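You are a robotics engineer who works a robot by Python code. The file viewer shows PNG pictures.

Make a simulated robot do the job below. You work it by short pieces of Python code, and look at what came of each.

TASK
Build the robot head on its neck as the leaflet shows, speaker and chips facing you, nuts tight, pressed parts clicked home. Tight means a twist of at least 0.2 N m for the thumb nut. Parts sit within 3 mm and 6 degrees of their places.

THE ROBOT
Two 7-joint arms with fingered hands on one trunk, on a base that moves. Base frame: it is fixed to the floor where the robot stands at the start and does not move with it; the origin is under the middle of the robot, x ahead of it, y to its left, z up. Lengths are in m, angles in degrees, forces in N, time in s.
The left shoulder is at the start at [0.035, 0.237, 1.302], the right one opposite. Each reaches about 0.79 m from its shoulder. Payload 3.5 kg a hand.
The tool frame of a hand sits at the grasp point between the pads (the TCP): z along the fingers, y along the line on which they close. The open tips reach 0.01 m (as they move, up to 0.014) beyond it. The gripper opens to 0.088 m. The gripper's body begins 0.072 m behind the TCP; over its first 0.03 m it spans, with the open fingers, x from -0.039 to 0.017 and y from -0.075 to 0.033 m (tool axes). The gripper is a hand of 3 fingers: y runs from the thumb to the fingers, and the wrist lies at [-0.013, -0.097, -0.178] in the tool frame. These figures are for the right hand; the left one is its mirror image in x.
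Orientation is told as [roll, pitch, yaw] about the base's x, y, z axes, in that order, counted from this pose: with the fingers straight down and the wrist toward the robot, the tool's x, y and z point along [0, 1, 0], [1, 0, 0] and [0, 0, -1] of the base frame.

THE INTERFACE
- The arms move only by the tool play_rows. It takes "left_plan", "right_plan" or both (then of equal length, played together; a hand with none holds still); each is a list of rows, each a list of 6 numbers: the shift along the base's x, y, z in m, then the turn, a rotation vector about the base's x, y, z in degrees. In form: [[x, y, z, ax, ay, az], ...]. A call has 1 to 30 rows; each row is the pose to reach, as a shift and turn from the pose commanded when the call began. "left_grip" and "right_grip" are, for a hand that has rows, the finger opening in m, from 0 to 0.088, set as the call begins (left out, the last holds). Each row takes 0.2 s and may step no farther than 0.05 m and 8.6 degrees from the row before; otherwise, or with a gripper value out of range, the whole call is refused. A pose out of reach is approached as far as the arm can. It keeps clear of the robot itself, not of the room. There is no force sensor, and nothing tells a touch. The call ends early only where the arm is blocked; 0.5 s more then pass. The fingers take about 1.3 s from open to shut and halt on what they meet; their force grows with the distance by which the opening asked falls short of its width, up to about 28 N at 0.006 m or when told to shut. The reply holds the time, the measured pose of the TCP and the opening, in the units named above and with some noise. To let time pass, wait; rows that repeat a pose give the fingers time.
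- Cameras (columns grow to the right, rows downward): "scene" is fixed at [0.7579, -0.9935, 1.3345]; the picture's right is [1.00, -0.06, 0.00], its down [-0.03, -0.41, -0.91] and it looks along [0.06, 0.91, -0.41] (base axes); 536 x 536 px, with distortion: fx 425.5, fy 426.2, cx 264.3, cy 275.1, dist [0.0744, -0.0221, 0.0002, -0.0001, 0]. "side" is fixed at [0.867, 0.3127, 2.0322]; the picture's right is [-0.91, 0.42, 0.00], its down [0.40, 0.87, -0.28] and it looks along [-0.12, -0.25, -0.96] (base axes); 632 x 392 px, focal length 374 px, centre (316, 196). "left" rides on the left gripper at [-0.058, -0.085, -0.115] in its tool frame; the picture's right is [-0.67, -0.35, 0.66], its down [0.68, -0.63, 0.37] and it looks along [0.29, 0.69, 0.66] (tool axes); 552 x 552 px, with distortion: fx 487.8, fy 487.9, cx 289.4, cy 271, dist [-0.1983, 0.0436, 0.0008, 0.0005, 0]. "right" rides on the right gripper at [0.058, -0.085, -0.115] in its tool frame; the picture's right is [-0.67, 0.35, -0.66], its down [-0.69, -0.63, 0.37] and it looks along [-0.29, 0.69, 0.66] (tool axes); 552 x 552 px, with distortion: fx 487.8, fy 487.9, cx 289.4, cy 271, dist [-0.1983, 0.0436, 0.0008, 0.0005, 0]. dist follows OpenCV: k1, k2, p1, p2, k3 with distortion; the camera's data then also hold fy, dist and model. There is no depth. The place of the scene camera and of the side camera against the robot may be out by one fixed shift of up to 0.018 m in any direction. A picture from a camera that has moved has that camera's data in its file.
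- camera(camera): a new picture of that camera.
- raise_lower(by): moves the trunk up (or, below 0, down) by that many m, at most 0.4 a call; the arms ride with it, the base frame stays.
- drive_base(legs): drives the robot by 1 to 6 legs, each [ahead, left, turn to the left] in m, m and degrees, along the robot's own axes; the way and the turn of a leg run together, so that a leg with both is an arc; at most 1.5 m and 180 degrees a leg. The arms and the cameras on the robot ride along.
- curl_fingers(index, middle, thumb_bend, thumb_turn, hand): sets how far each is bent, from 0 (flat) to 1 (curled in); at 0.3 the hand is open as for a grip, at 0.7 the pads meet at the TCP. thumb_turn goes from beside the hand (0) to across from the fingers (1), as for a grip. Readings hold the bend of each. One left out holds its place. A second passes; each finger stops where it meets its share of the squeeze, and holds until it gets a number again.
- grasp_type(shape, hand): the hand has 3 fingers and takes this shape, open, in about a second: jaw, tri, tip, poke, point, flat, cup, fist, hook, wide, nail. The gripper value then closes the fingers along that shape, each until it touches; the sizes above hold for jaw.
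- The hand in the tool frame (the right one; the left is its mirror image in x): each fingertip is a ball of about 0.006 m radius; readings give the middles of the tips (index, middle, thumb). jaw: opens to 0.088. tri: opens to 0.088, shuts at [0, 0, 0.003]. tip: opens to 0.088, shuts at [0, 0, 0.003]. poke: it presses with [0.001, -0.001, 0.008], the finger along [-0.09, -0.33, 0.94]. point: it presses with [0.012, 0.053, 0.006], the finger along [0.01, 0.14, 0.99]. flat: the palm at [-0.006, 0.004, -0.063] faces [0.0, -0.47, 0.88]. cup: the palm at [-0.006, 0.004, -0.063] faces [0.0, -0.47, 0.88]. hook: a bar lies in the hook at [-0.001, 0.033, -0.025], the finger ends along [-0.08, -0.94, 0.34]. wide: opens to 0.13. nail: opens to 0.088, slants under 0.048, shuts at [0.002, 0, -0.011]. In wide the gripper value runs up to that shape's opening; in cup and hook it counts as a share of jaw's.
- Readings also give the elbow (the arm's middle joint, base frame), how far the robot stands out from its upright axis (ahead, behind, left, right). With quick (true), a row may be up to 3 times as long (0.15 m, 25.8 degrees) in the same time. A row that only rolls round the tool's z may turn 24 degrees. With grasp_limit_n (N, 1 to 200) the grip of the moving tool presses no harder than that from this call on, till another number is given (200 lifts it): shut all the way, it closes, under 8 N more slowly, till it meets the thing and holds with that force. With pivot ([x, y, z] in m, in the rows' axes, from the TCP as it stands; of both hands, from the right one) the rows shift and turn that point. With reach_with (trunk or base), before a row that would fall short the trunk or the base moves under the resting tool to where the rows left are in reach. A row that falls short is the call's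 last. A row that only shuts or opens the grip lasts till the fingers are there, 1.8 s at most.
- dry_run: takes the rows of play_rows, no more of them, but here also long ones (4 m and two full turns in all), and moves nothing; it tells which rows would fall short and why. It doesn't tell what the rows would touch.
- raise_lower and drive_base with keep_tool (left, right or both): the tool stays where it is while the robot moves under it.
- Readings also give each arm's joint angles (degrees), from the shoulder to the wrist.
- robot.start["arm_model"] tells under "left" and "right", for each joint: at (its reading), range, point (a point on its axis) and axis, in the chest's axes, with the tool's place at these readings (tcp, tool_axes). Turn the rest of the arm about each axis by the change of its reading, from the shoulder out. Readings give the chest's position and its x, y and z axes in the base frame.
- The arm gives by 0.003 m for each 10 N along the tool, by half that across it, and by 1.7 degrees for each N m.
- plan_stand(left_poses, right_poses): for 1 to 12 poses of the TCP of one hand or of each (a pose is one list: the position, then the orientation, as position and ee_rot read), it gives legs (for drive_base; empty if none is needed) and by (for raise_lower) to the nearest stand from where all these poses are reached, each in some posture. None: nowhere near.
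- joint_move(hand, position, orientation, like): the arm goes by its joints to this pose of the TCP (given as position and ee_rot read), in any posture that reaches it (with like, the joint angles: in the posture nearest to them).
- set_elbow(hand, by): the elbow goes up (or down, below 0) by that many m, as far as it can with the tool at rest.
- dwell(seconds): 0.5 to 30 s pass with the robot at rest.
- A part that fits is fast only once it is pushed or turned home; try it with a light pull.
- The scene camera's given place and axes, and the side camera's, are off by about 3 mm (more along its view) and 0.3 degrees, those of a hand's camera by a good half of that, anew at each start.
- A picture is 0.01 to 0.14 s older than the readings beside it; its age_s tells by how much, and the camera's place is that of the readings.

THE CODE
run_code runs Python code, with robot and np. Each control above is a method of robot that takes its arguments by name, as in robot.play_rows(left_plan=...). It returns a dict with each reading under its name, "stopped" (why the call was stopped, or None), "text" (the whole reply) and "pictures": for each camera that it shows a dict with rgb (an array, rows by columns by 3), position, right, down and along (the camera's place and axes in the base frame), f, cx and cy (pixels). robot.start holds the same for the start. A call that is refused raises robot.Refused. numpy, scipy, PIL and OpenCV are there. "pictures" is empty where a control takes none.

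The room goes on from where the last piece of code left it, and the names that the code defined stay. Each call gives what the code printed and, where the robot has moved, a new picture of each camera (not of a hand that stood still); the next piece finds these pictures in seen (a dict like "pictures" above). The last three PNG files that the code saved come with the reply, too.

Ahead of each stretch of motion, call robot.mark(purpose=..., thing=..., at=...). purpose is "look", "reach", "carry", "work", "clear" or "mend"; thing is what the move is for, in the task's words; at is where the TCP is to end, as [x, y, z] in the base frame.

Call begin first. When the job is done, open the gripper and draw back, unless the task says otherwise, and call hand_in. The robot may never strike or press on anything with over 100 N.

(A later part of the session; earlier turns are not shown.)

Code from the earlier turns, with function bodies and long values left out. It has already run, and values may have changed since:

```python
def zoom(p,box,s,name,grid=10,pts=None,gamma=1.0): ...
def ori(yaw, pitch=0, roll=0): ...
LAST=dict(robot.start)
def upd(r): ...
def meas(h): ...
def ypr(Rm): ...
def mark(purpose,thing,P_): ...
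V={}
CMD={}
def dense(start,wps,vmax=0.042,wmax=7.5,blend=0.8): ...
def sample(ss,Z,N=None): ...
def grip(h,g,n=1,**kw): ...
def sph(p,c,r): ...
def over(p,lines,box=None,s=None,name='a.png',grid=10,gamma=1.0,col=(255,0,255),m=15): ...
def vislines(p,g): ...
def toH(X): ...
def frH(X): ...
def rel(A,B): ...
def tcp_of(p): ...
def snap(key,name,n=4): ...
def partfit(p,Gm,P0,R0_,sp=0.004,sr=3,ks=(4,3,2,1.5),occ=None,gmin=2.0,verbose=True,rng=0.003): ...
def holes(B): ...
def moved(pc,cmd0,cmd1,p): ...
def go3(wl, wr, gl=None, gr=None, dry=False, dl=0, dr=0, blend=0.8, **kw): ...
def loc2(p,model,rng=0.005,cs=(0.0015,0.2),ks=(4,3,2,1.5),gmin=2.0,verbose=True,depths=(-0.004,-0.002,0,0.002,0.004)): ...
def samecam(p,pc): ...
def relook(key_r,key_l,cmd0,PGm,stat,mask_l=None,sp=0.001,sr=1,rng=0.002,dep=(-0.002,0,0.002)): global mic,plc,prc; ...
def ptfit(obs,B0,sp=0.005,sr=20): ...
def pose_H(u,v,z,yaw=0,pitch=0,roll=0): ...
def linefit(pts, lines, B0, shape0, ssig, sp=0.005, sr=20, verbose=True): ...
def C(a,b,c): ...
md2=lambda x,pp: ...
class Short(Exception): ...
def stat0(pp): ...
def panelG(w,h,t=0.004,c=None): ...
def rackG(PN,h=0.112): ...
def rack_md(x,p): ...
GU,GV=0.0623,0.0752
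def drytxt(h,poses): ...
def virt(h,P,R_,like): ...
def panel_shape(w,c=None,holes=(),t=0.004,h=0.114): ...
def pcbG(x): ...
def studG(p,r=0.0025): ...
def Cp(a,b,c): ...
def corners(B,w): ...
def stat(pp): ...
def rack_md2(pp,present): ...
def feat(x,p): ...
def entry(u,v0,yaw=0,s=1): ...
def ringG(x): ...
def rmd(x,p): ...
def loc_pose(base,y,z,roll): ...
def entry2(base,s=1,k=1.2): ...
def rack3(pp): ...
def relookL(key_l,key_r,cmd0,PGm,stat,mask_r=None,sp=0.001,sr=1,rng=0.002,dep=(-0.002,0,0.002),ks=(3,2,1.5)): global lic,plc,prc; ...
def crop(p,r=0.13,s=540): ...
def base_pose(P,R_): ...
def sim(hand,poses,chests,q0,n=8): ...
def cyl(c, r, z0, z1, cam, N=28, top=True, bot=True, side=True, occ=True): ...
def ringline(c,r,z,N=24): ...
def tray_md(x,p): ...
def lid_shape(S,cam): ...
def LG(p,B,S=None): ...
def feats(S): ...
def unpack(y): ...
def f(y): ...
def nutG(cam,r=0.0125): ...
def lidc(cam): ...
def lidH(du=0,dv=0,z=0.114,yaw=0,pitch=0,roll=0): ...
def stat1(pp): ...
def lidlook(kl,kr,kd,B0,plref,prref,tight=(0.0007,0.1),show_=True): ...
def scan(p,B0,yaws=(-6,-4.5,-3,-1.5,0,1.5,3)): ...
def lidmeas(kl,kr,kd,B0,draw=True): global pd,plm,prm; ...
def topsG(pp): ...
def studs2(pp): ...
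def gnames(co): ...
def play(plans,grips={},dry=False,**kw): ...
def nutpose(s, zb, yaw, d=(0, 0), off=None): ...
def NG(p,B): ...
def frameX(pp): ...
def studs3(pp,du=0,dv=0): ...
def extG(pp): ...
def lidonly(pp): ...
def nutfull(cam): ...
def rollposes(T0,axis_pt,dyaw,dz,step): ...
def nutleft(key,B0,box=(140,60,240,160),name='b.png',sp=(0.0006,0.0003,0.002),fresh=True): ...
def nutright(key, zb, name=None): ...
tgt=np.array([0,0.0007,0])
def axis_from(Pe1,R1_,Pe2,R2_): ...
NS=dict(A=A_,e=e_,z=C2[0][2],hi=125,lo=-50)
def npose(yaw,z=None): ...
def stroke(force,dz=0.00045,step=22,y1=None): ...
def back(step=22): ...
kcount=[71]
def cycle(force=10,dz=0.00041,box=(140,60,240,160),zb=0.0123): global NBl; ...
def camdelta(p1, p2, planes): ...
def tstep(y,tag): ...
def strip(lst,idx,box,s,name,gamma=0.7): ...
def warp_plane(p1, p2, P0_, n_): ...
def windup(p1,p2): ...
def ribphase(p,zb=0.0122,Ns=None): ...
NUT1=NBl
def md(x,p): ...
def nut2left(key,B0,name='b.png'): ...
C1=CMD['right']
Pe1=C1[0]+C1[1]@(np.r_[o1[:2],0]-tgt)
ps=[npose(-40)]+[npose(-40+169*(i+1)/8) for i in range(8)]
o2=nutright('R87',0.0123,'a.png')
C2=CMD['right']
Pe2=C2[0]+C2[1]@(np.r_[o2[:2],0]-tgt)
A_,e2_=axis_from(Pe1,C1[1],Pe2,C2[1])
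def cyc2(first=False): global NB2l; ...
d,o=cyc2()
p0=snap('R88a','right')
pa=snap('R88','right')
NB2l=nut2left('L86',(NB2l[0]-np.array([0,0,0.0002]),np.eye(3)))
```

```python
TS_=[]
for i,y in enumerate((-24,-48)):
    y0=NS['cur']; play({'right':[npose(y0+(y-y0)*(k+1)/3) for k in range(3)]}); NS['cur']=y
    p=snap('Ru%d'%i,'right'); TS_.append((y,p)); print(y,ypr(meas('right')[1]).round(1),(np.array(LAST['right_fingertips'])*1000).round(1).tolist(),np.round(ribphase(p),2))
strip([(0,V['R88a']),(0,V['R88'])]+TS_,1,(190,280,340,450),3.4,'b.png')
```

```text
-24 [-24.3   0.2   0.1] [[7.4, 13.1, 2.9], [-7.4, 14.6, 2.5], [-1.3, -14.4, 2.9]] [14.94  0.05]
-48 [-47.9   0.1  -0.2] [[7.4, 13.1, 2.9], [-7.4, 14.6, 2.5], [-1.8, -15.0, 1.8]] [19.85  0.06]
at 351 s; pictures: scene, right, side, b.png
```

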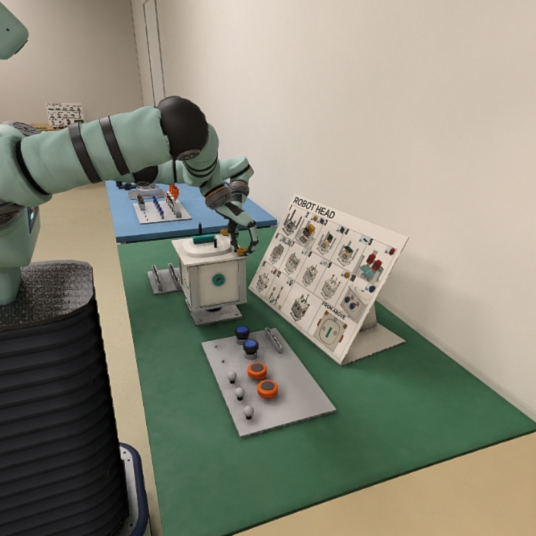

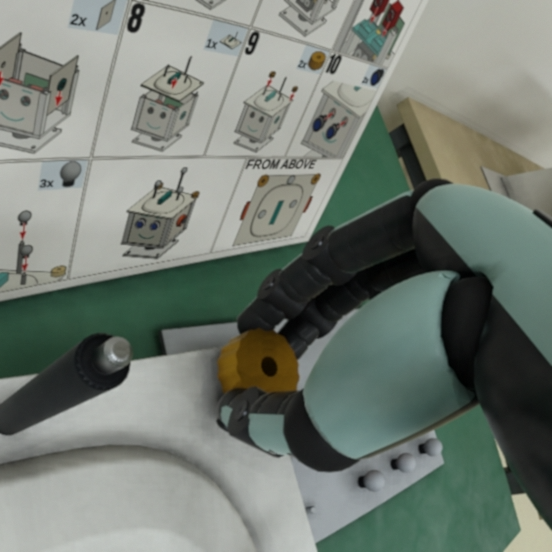

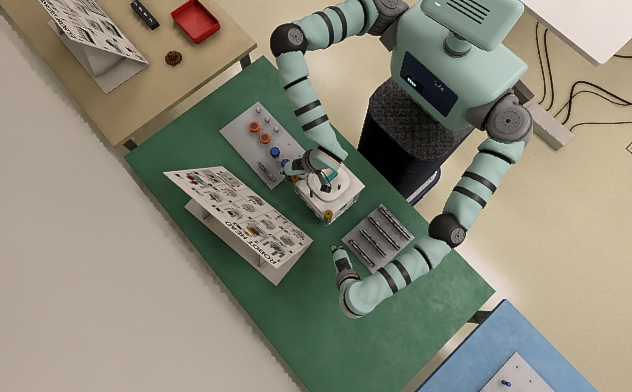

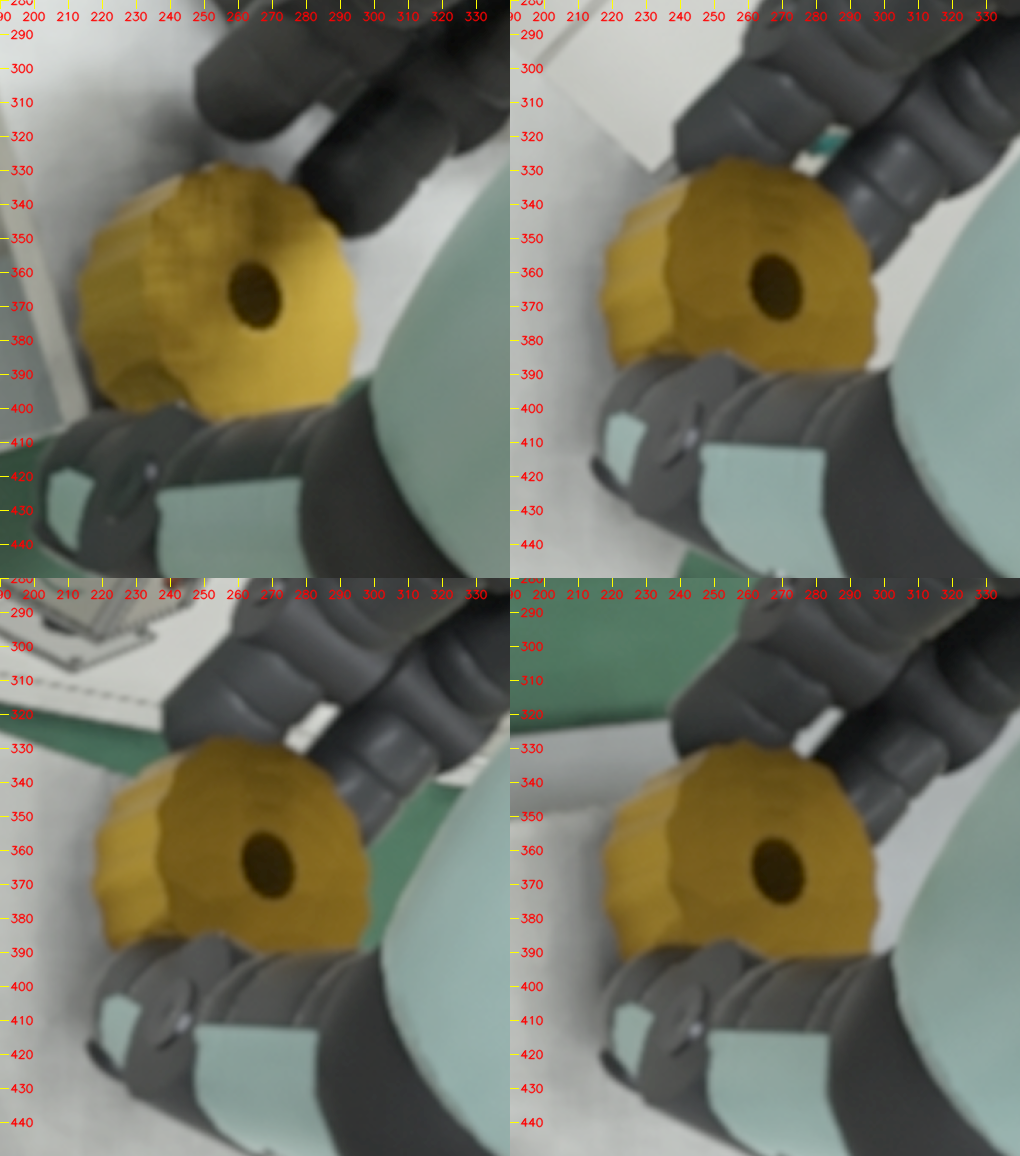

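```python
r=upd(robot.dwell(seconds=0.5)); pa=snap('Ru2','right',8); print((np.array(LAST['right_fingertips'])*1000).round(1).tolist())
r=grip('right',0.030,n=1); pb=snap('Ru3','right',8); print(np.round(ribphase(pb),2))
windup(V['Ru1'],pa); windup(pa,pb)
```

```text
[[7.4, 13.1, 2.9], [-7.4, 14.6, 2.5], [-2.3, -16.4, 2.1]]
right open 0.03 at [ 0.7202 -0.2627  0.97  ] ypr [-48.    0.1  -0.2] tips [[0.0059, 0.0225, 0.0032], [-0.0071, 0.0206, 0.0037], [-0.0011, -0.0211, 0.002]] t 352.4
[19.91  0.12]
250 pts rms 0.03 extra rot [-0.098 -0.016 -0.028] tcp shift [-0.07 -0.13  0.06]
250 pts rms 0.05 extra rot [ 0.026  0.032 -0.169] tcp shift [-0.82 -0.69  0.2 ]
at 352 s; pictures: scene, right, side
```

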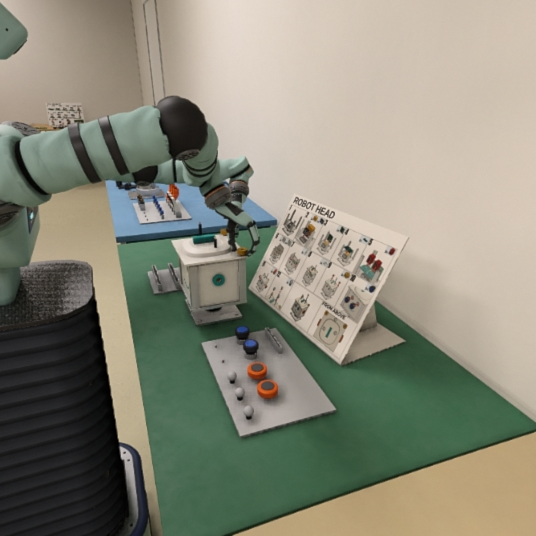

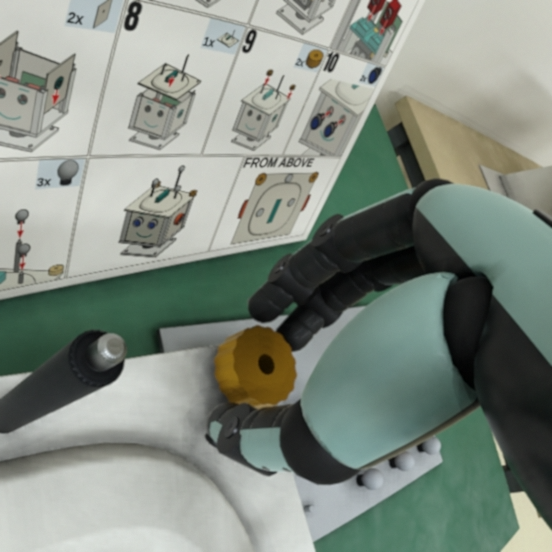

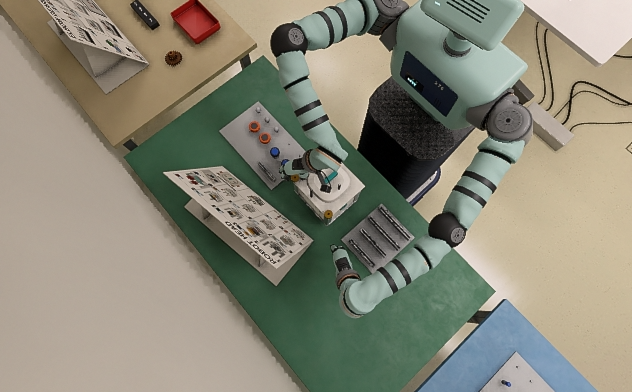

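```python
ps=[npose(-48+120*(i+1)/6) for i in range(6)]; play({'right':ps}); NS['cur']=72
p0=snap('Rv0','right',8); print(np.round(ribphase(p0),2), nutright('Rv00',0.012))
r=grip('right',0.0,n=2,grasp_limit_n=20)
TS_=[]
def vstep(y,tag):
    y0=NS['cur']; play({'right':[npose(y0+(y-y0)*(k+1)/2) for k in range(2)]}); NS['cur']=y
    p=snap('Rv'+tag,'right',8); TS_.append((y,p)); print(y,ypr(meas('right')[1]).round(1),(np.array(LAST['right_fingertips'])*1000).round(1).tolist(),np.round(ribphase(p),2))
for i,y in enumerate((57,42,27,12)): vstep(y,str(i+1))
strip(TS_,1,(190,280,340,450),3.4,'b.png')
```

```text
Rv00 nut in tool mm [-0.93  0.28 12.11]
[17.17  0.08] [-0.0009  0.0003  0.0121]
right open 0.0177 at [ 0.7159 -0.2624  0.9696] ypr [71.8  0.2  0.3] tips [[0.0069, 0.0127, 0.0029], [-0.0072, 0.0152, 0.0045], [0.0007, -0.016, 0.0026]] t 355.3
57 [57.2 -0.1  0.2] [[8.2, 10.8, 3.3], [-6.8, 16.2, 3.6], [-3.6, -15.2, 2.0]] [18.55  0.07]
42 [41.8 -0.2  0.1] [[7.5, 12.7, 3.4], [-8.9, 15.0, 4.0], [-3.6, -15.2, 2.0]] [14.03  0.05]
27 [27.2 -0.2  0.3] [[7.5, 12.7, 3.4], [-4.9, 15.2, 3.5], [-4.3, -14.2, 2.2]] [7.53 0.06]
12 [12.   0.1  0. ] [[6.9, 7.5, 1.0], [-7.7, 11.6, 3.6], [11.9, 3.9, -5.4]] [21.46  0.08]
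at 359 s; pictures: scene, right, side, b.png
```

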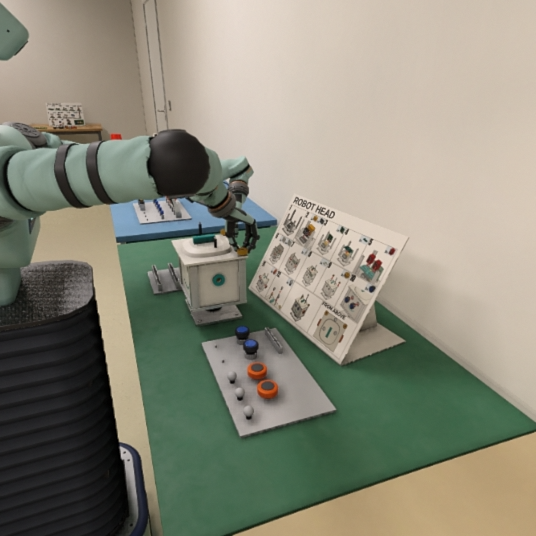

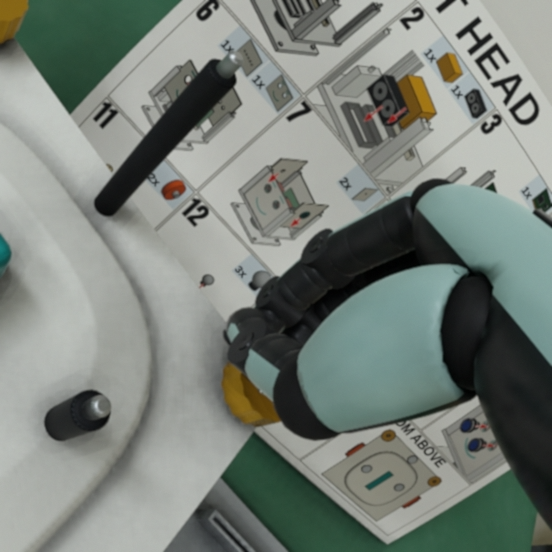

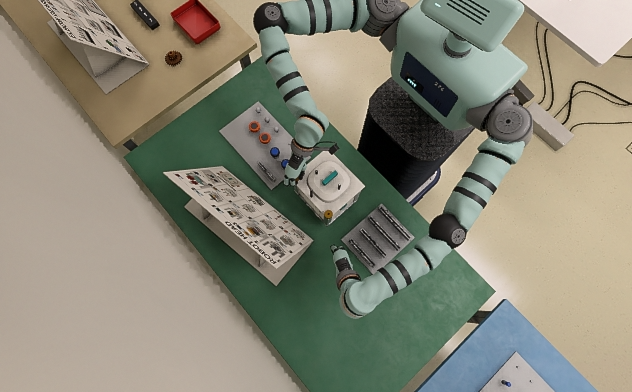

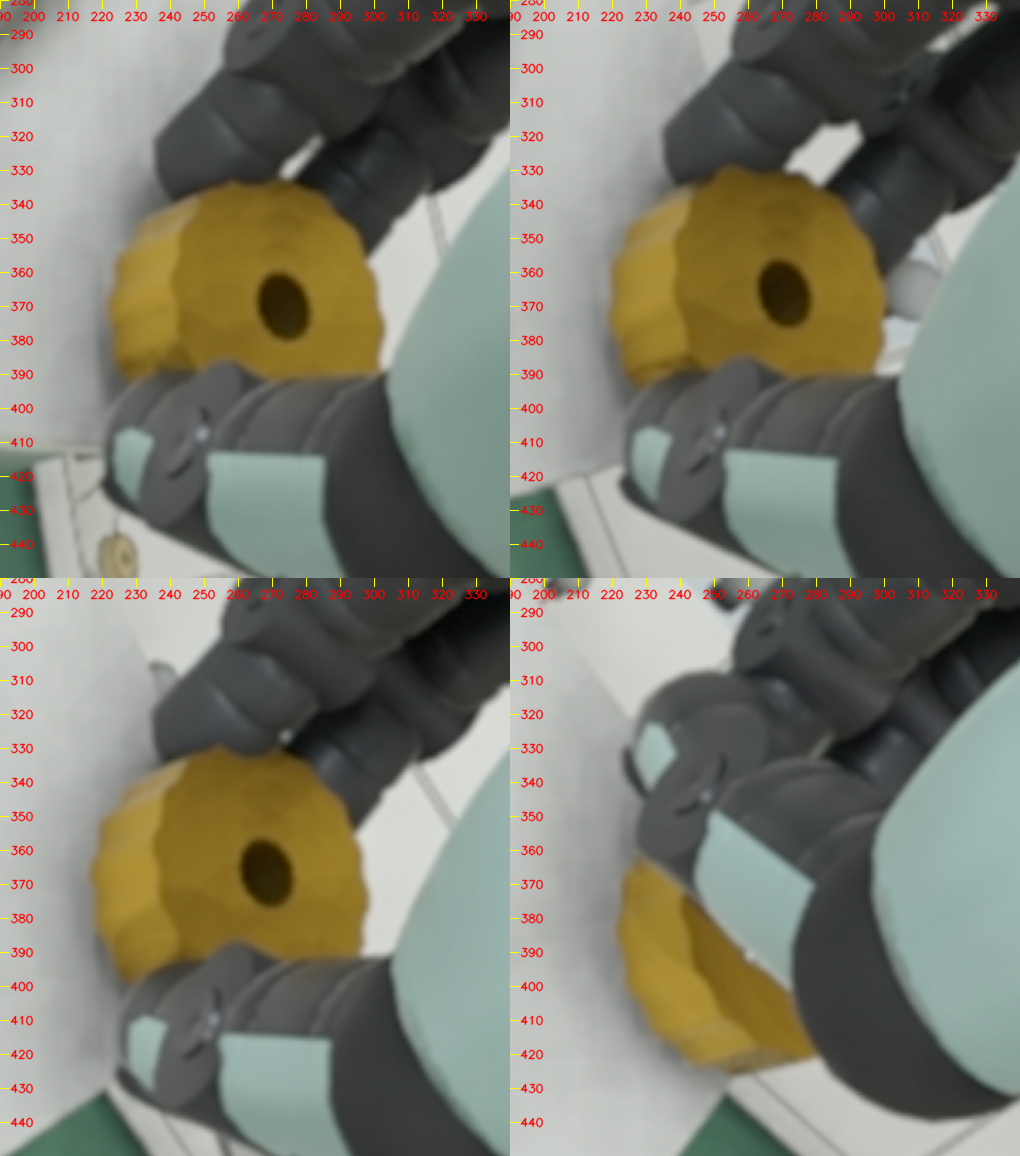

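```python
Pa,Ra=CMD['right']; mark('mend','second thumb nut',Pa+np.array([0,0,0.03]))
play({'right':[(Pa+np.array([0,0,z]),Ra) for z in(0.001,0.006,0.016,0.03)]},{'right':0.0},grasp_limit_n=2)
r=upd(robot.grasp_type(shape='tip',hand='right')); print(LAST['right_fingertips'],LAST['right_opening'])
r=upd(robot.grasp_type(shape='tip',hand='left')); print(LAST['left_fingertips'],LAST['left_opening'])
NLp=frH([GU,GV-0.0005,0.1193+0.009]); NRp=frH([GU,-GV-0.0003,0.1193+0.009]); RHO=68
def side(h,psi,back=0.0,rho=None):
    Rm=ori(psi,0,(rho or RHO)*(1 if h=='right' else -1)); c=NRp if h=='right' else NLp
    return (c-Rm[:,2]*(0.003+back),Rm)
wr=[(CMD['right'][0]+np.array([0.015,-0.03,0.0]),ori(28,0,30)),side('right',45,0.035)]
wl=[(np.array([0.74,-0.03,0.98]),ori(-45,0,-30)),side('left',25,0.035)]
for h,w,e in(('right',wr,[side('right',p_) for p_ in(45,20,0,-25)]),('left',wl,[side('left',p_) for p_ in(25,0,-20,-45)])):
    ps=sample(*dense(CMD[h],w,0.042,7.5,0.8)); print(h,len(ps),drytxt(h,ps[::2]+ps[-1:]+e))
pr=snap('R89','right'); pl=snap('L87','left')
for h,p_,nm_,ps_ in(('right',pr,'a.png',45),('left',pl,'b.png',25)):
    v=virt(h,*side(h,ps_,0.035),p_); over(v,vislines(v,extG(v)+NG(v,NUT1)+NG(v,NB2l)),box=(0,0,552,552),name=nm_,s=1.5)
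```

```text
[[0.0012, 0.0473, 0.0034], [-0.0092, -0.0039, -0.037], [0.0004, -0.0468, 0.0018]] 0.0794
[[-0.0005, 0.0489, 0.002], [0.0083, -0.0045, -0.0369], [0.0001, -0.0491, 0.0009]] 0.0775
right 12 every row is in reach
left 22 every row is in reach
at 367 s; pictures: scene, right, left, side, a.png, b.png
```

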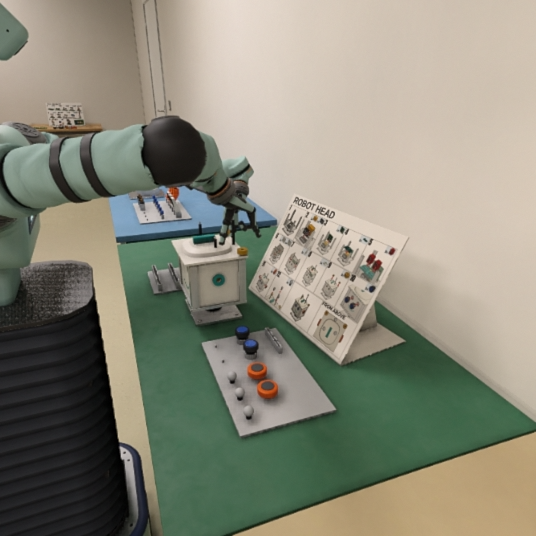

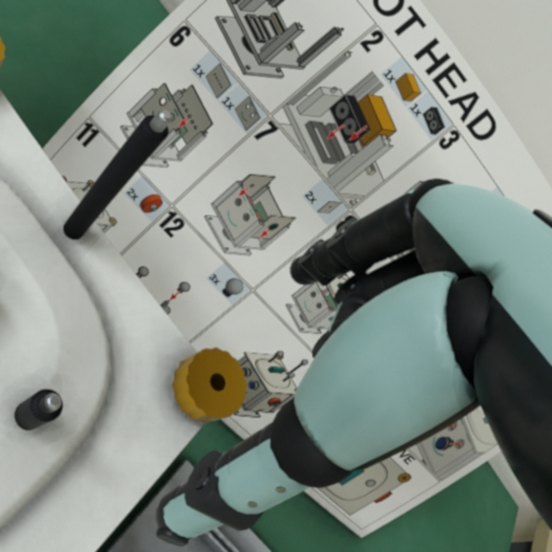

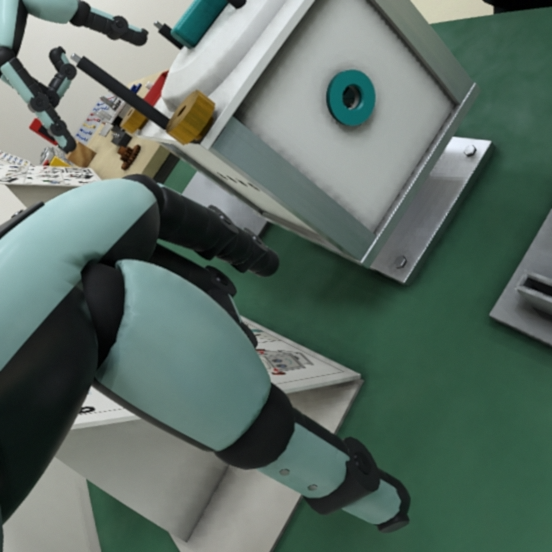

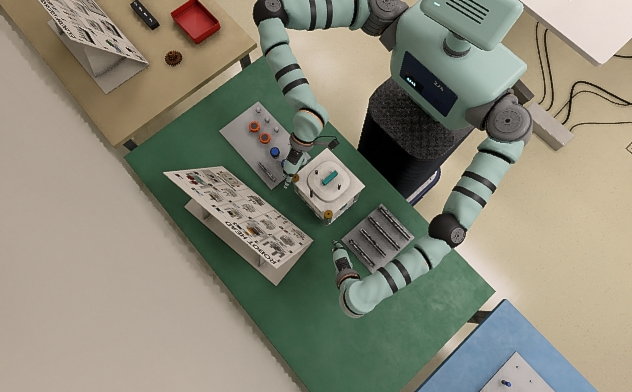

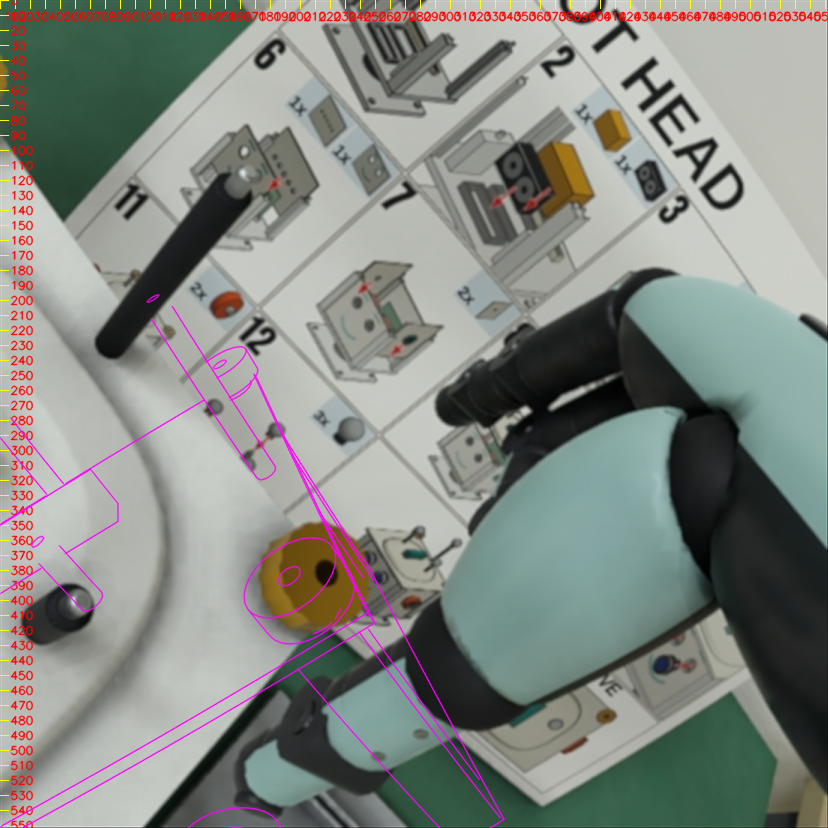

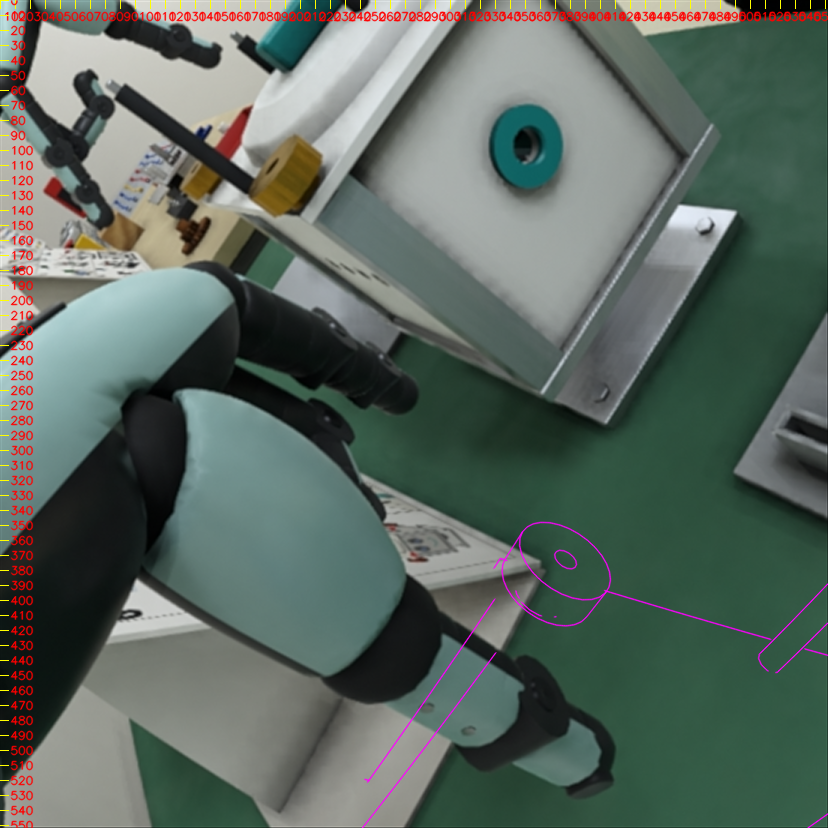

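```python
r=go3(wl,wr,dry=True); assert 'every row' in r['text']
mark('reach','both thumb nuts',NRp)
r=go3(wl,wr,gl=0.036,gr=0.036,dr=8); print(LAST['left_fingertips'],LAST['right_fingertips'])
pr=snap('R90','right'); pl=snap('L88','left')
NUTR=(frH([GU,-GV-0.0003,0.1193]),np.eye(3)); NUTL=(frH([GU,GV-0.0005,0.1193]),np.eye(3))
def ext2(pp): return extG(pp)+NG(pp,NUTR)+NG(pp,NUTL)
prc=loc2(pr,ext2,rng=0.005,cs=(0.002,0.2)); plc=loc2(pl,ext2,rng=0.005,cs=(0.002,0.2))
over(prc,vislines(prc,ext2(prc)),box=(0,150,400,552),name='a.png',gamma=0.8); over(plc,vislines(plc,ext2(plc)),box=(150,150,552,552),name='b.png',gamma=0.8)
```

```text
every row is in reach
left fingertips at the last pose, as now bent (base frame): [[0.734, 0.15, 0.983], [0.668, 0.147, 0.989], [0.659, 0.085, 0.982]]
right fingertips at the last pose, as now bent (base frame): [[0.815, -0.026, 0.981], [0.827, -0.09, 0.989], [0.77, -0.112, 0.982]]
22 rows
left [ 0.7012 -0.0841  0.9821] ypr [ 25.4  -0.2 -68.2] open 0.0354 q [21.7, 36.3, -24.5, 125.6, 28.8, -56.9, 120.3] elb [0.347 0.215 0.933]
right [ 0.7436 -0.2926  0.9811] ypr [45.1  0.3 68.2] open 0.0338 q [62.6, 41.3, -45.9, 54.3, 164.8, -90.7, 14.3] elb [ 0.518 -0.555  1.068]
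t 375.0 base [ 0.1955 -0.1846] 0.6 chest [ 0.2049 -0.1841  1.1703]
[[-0.0006, 0.023, 0.0031], [0.0066, -0.0031, -0.0397], [0.0, -0.025, 0.004]] [[-0.0005, 0.0229, 0.0038], [-0.0083, -0.0023, -0.0386], [0.0003, -0.0249, 0.0025]]
right cam shift [ 1.3 -0.4 -1.9] in tool [-2.2  0.6 -0.4] rot [-0.2   0.21 -0.07] score 0.9
left cam shift [-1.1 -1.1 -2.6] in tool [ 2.2 -1.5  1.5] rot [ 0.26 -0.08 -0.1 ] score 0.83
at 375 s; pictures: scene, right, left, side, a.png, b.png
```

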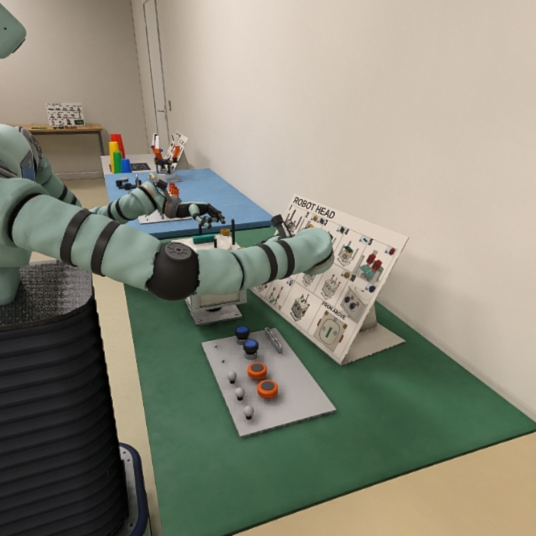

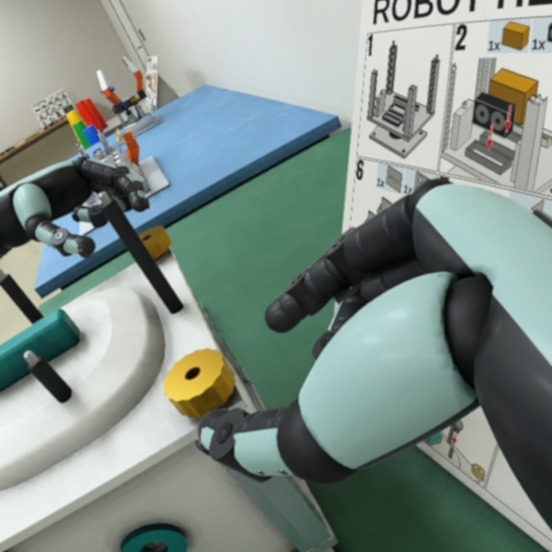

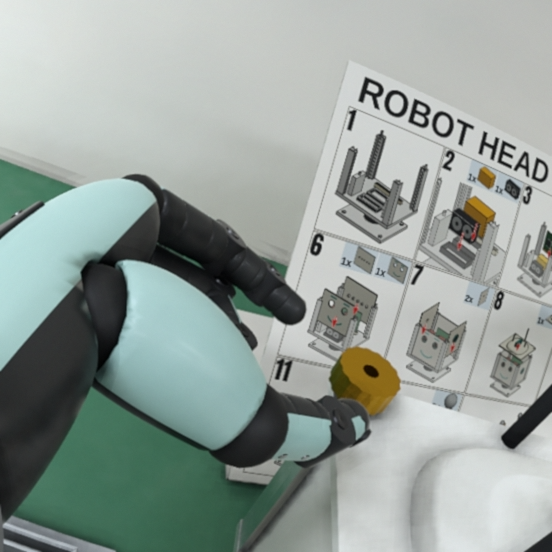

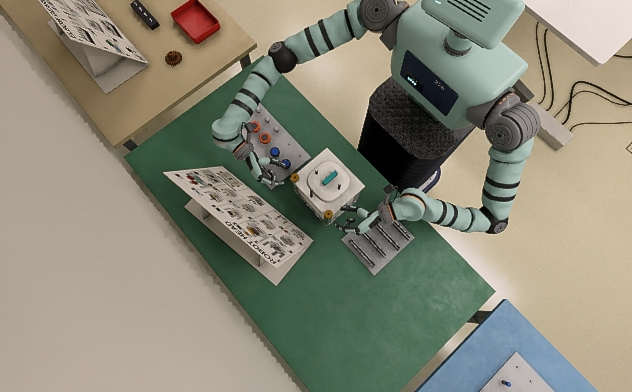

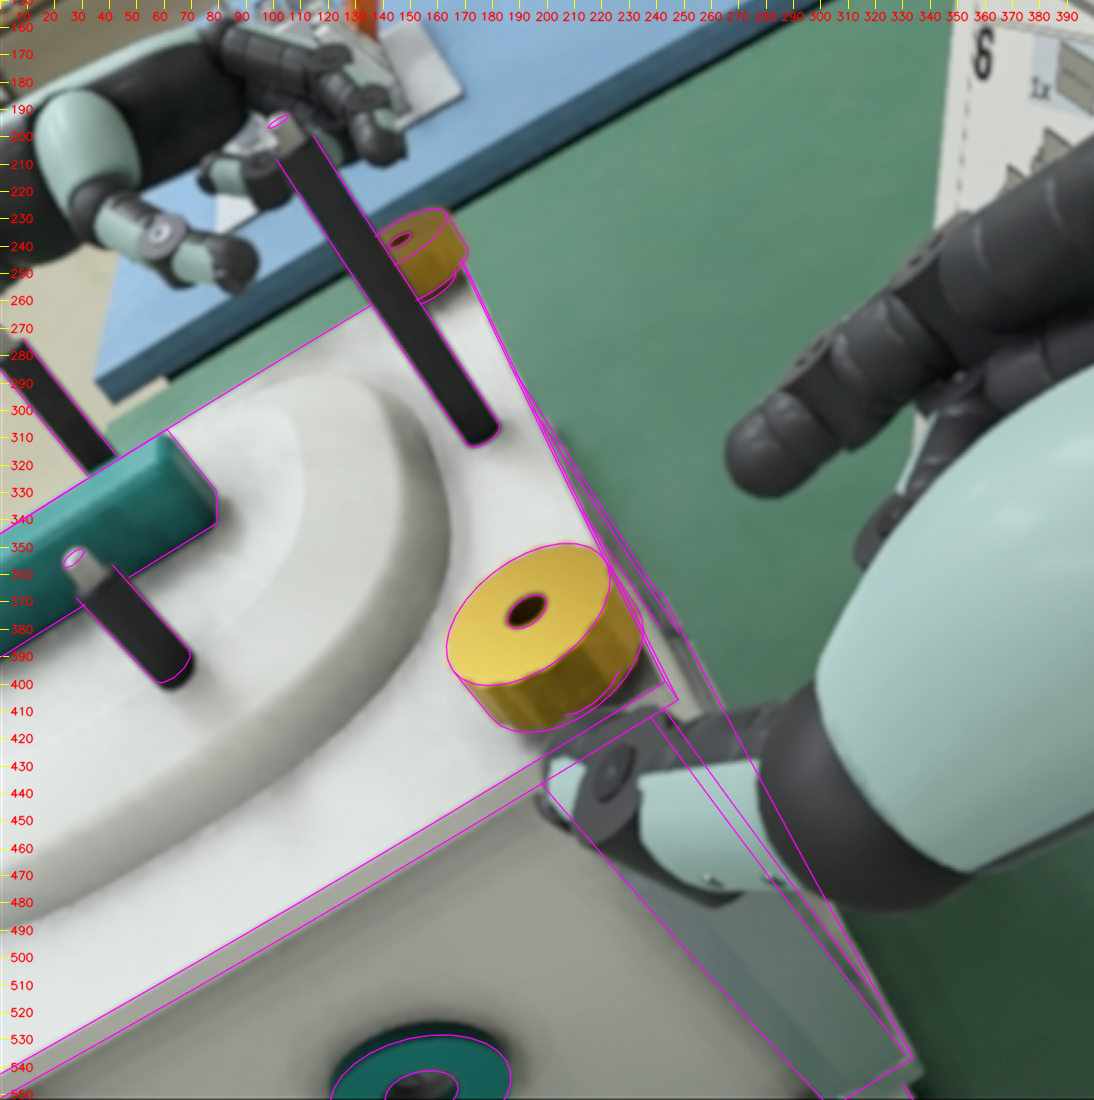

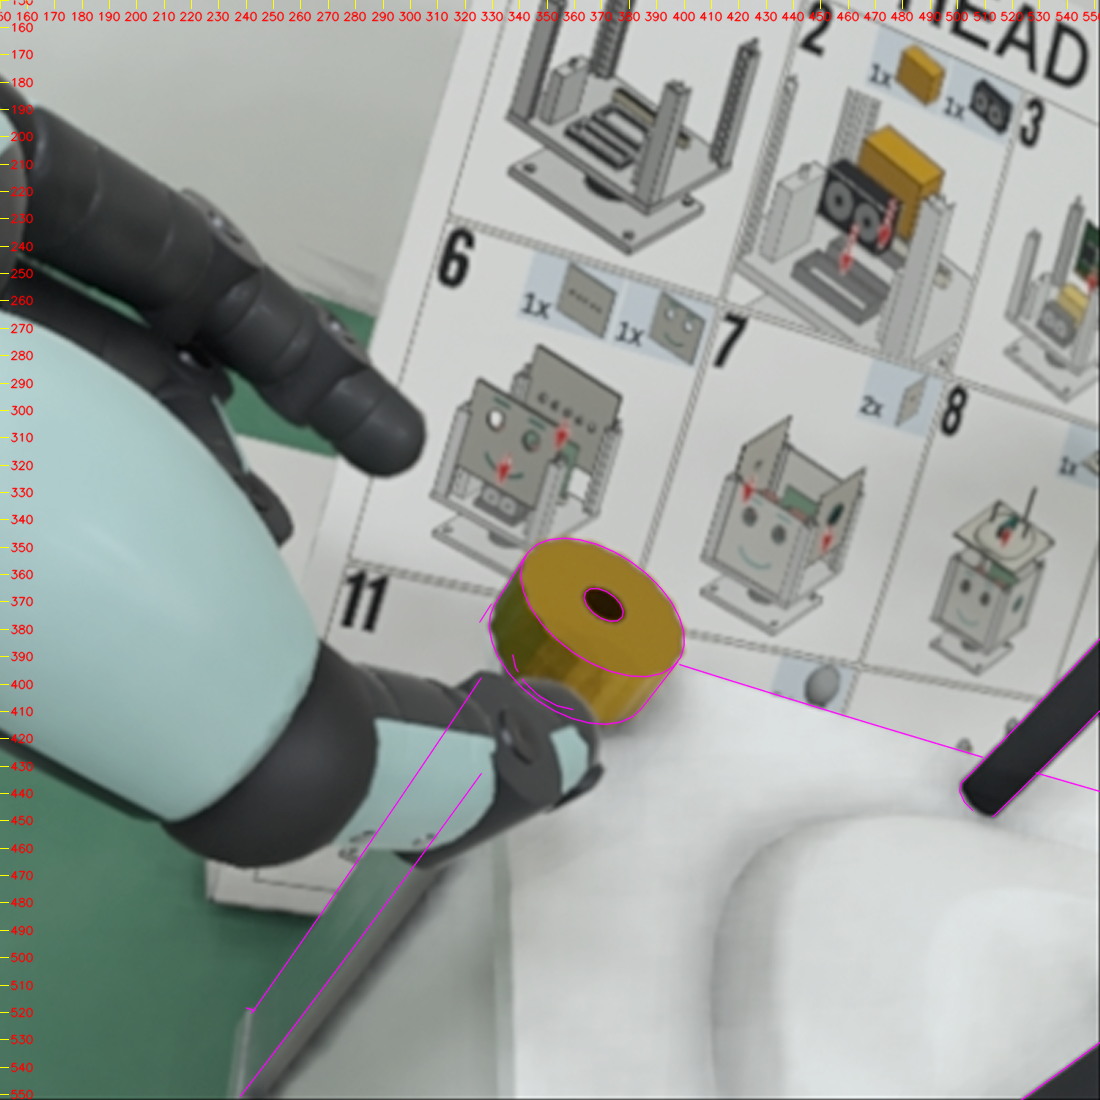

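```python
def tipballs(h,T_): return [T_[0]+T_[1]@np.array(t) for t in LAST[h+'_fingertips']]
for h,p_,pc_,NB_ in(('right',pr,prc,NUTR),('left',pl,plc,NUTL)):
    c=NB_[0]+np.array([0,0,0.009]); T_=tcp_of(pc_)
    B=partfit(pc_,nutfull,*NB_,sp=0.002,sr=0.01,rng=0,verbose=False)
    print(h,'knurl in tool',rel(T_,(c,np.eye(3)))[0]*1000,'own fit',rel(T_,(B[0]+np.array([0,0,0.009]),np.eye(3)))[0]*1000,'loc-cmd',(T_[0]-CMD[h][0])*1000,ypr(T_[1]))
over(prc,[sph(prc,c,0.006) for c in tipballs('left',tcp_of(plc))]+[sph(prc,c,0.006) for c in tipballs('right',tcp_of(prc))],box=(40,160,320,460),name='a.png',gamma=0.7)
over(plc,[sph(plc,c,0.006) for c in tipballs('left',tcp_of(plc))],box=(220,260,420,460),name='b.png',gamma=0.7)
```

```text
right knurl in tool [ 1.2061  3.7664 40.2862] own fit [ 0.7807  4.5056 41.6688] loc-cmd [-0.7858 -4.3815 -0.1539] [44.9853  0.4982 67.8852]
left knurl in tool [ 1.5079  2.1045 38.5394] own fit [ 1.8288  2.6509 39.3925] loc-cmd [-2.3424 -1.0906  1.3804] [ 25.6502  -0.2911 -68.3399]
at 375 s; pictures: a.png, b.png
```

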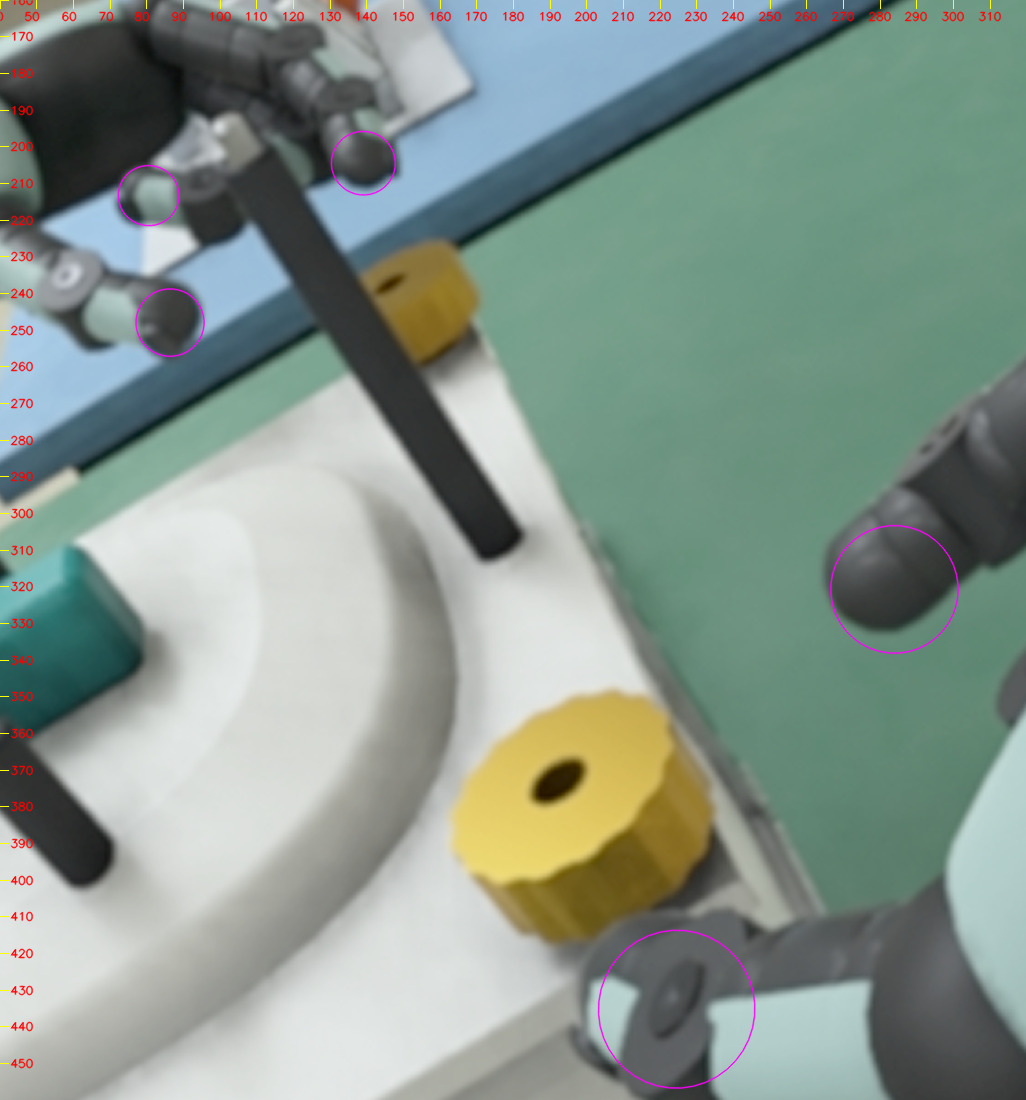

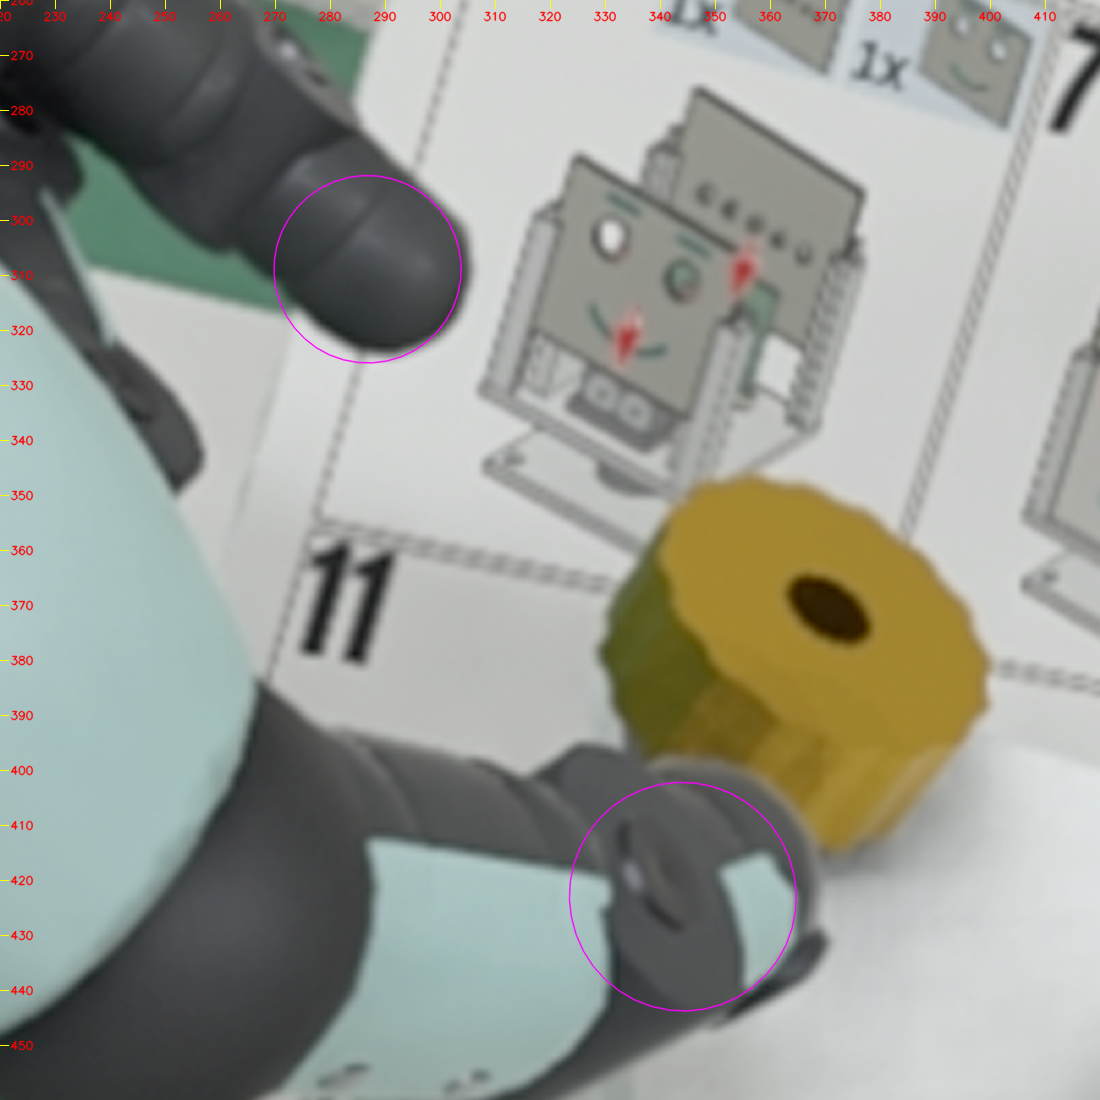

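```python
SD={}
for h,pc_,NB_,t_,ps_ in(('right',prc,NUTR,(0.0006,0,0.0034),45),('left',plc,NUTL,(-0.0003,0,0.0034),25)):
    o=rel(tcp_of(pc_),(NB_[0]+np.array([0,0,0.009]),np.eye(3)))[0]+np.array([0,0.0002,0.0003])
    SD[h]=dict(C=CMD[h][0]+CMD[h][1]@o,t=np.array(t_),psi=ps_)
def sp(h,psi,back=0.0):
    Rm=ori(psi,0,RHO*(1 if h=='right' else -1)); return (SD[h]['C']-Rm@(SD[h]['t']+np.array([0,0,back])),Rm)
wr=[sp('right',45,0.02)+(0.012,),sp('right',45)+(0.008,)]; wl=[sp('left',25,0.02)+(0.012,),sp('left',25)+(0.008,)]
r=go3(wl,wr,dry=True); assert 'every row' in r['text']
cr0,cl0=CMD['right'],CMD['left']
r=go3(wl,wr)
pr=snap('R91','right',8); pl=snap('L89','left',8)
prc=loc2(moved(prc,cr0,CMD['right'],pr),ext2,rng=0.002,cs=(0.001,0.12),depths=(0,)); plc=loc2(moved(plc,cl0,CMD['left'],pl),ext2,rng=0.002,cs=(0.001,0.12),depths=(0,))
for h,pc_,NB_ in(('right',prc,NUTR),('left',plc,NUTL)): print(h,rel(tcp_of(pc_),(NB_[0]+np.array([0,0,0.009]),np.eye(3)))[0]*1000)
over(prc,vislines(prc,ext2(prc)),box=(80,180,360,460),name='a.png',gamma=0.7); over(plc,vislines(plc,ext2(plc)),box=(220,250,440,470),name='b.png',gamma=0.7)
```

```text
every row is in reach
left fingertips at the last pose, as now bent (base frame): [[0.738, 0.11, 0.967], [0.69, 0.124, 0.976], [0.702, 0.078, 0.966]]
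right fingertips at the last pose, as now bent (base frame): [[0.774, -0.026, 0.967], [0.799, -0.07, 0.976], [0.751, -0.069, 0.968]]
6 rows
left [ 0.7183 -0.1126  0.9668] ypr [ 25.4  -0.2 -68.2] open 0.0354 q [24.3, 30.6, -27.5, 120.2, 24.2, -56.1, 119.4] elb [0.361 0.188 0.921]
right [ 0.7196 -0.2648  0.9684] ypr [45.1  0.3 68.2] open 0.0338 q [54.8, 37.4, -34.7, 64.1, 150.9, -87.9, 20.6] elb [ 0.498 -0.55   1.029]
t 376.6 base [ 0.1955 -0.1846] 0.6 chest [ 0.2057 -0.1871  1.169 ]
right cam shift [-1.1  0.3 -0. ] in tool [ 0.3 -0.5  0.9] rot [-0.08 -0.01  0.03] score 0.88
left cam shift [ 0.5 -0.4 -1.3] in tool [1.  0.3 1. ] rot [0.11 0.02 0.05] score 0.84
right [0.2393 0.3952 2.1224]
left [-1.2897 -0.2246  2.0997]
at 377 s; pictures: scene, right, left, side, a.png, b.png
```

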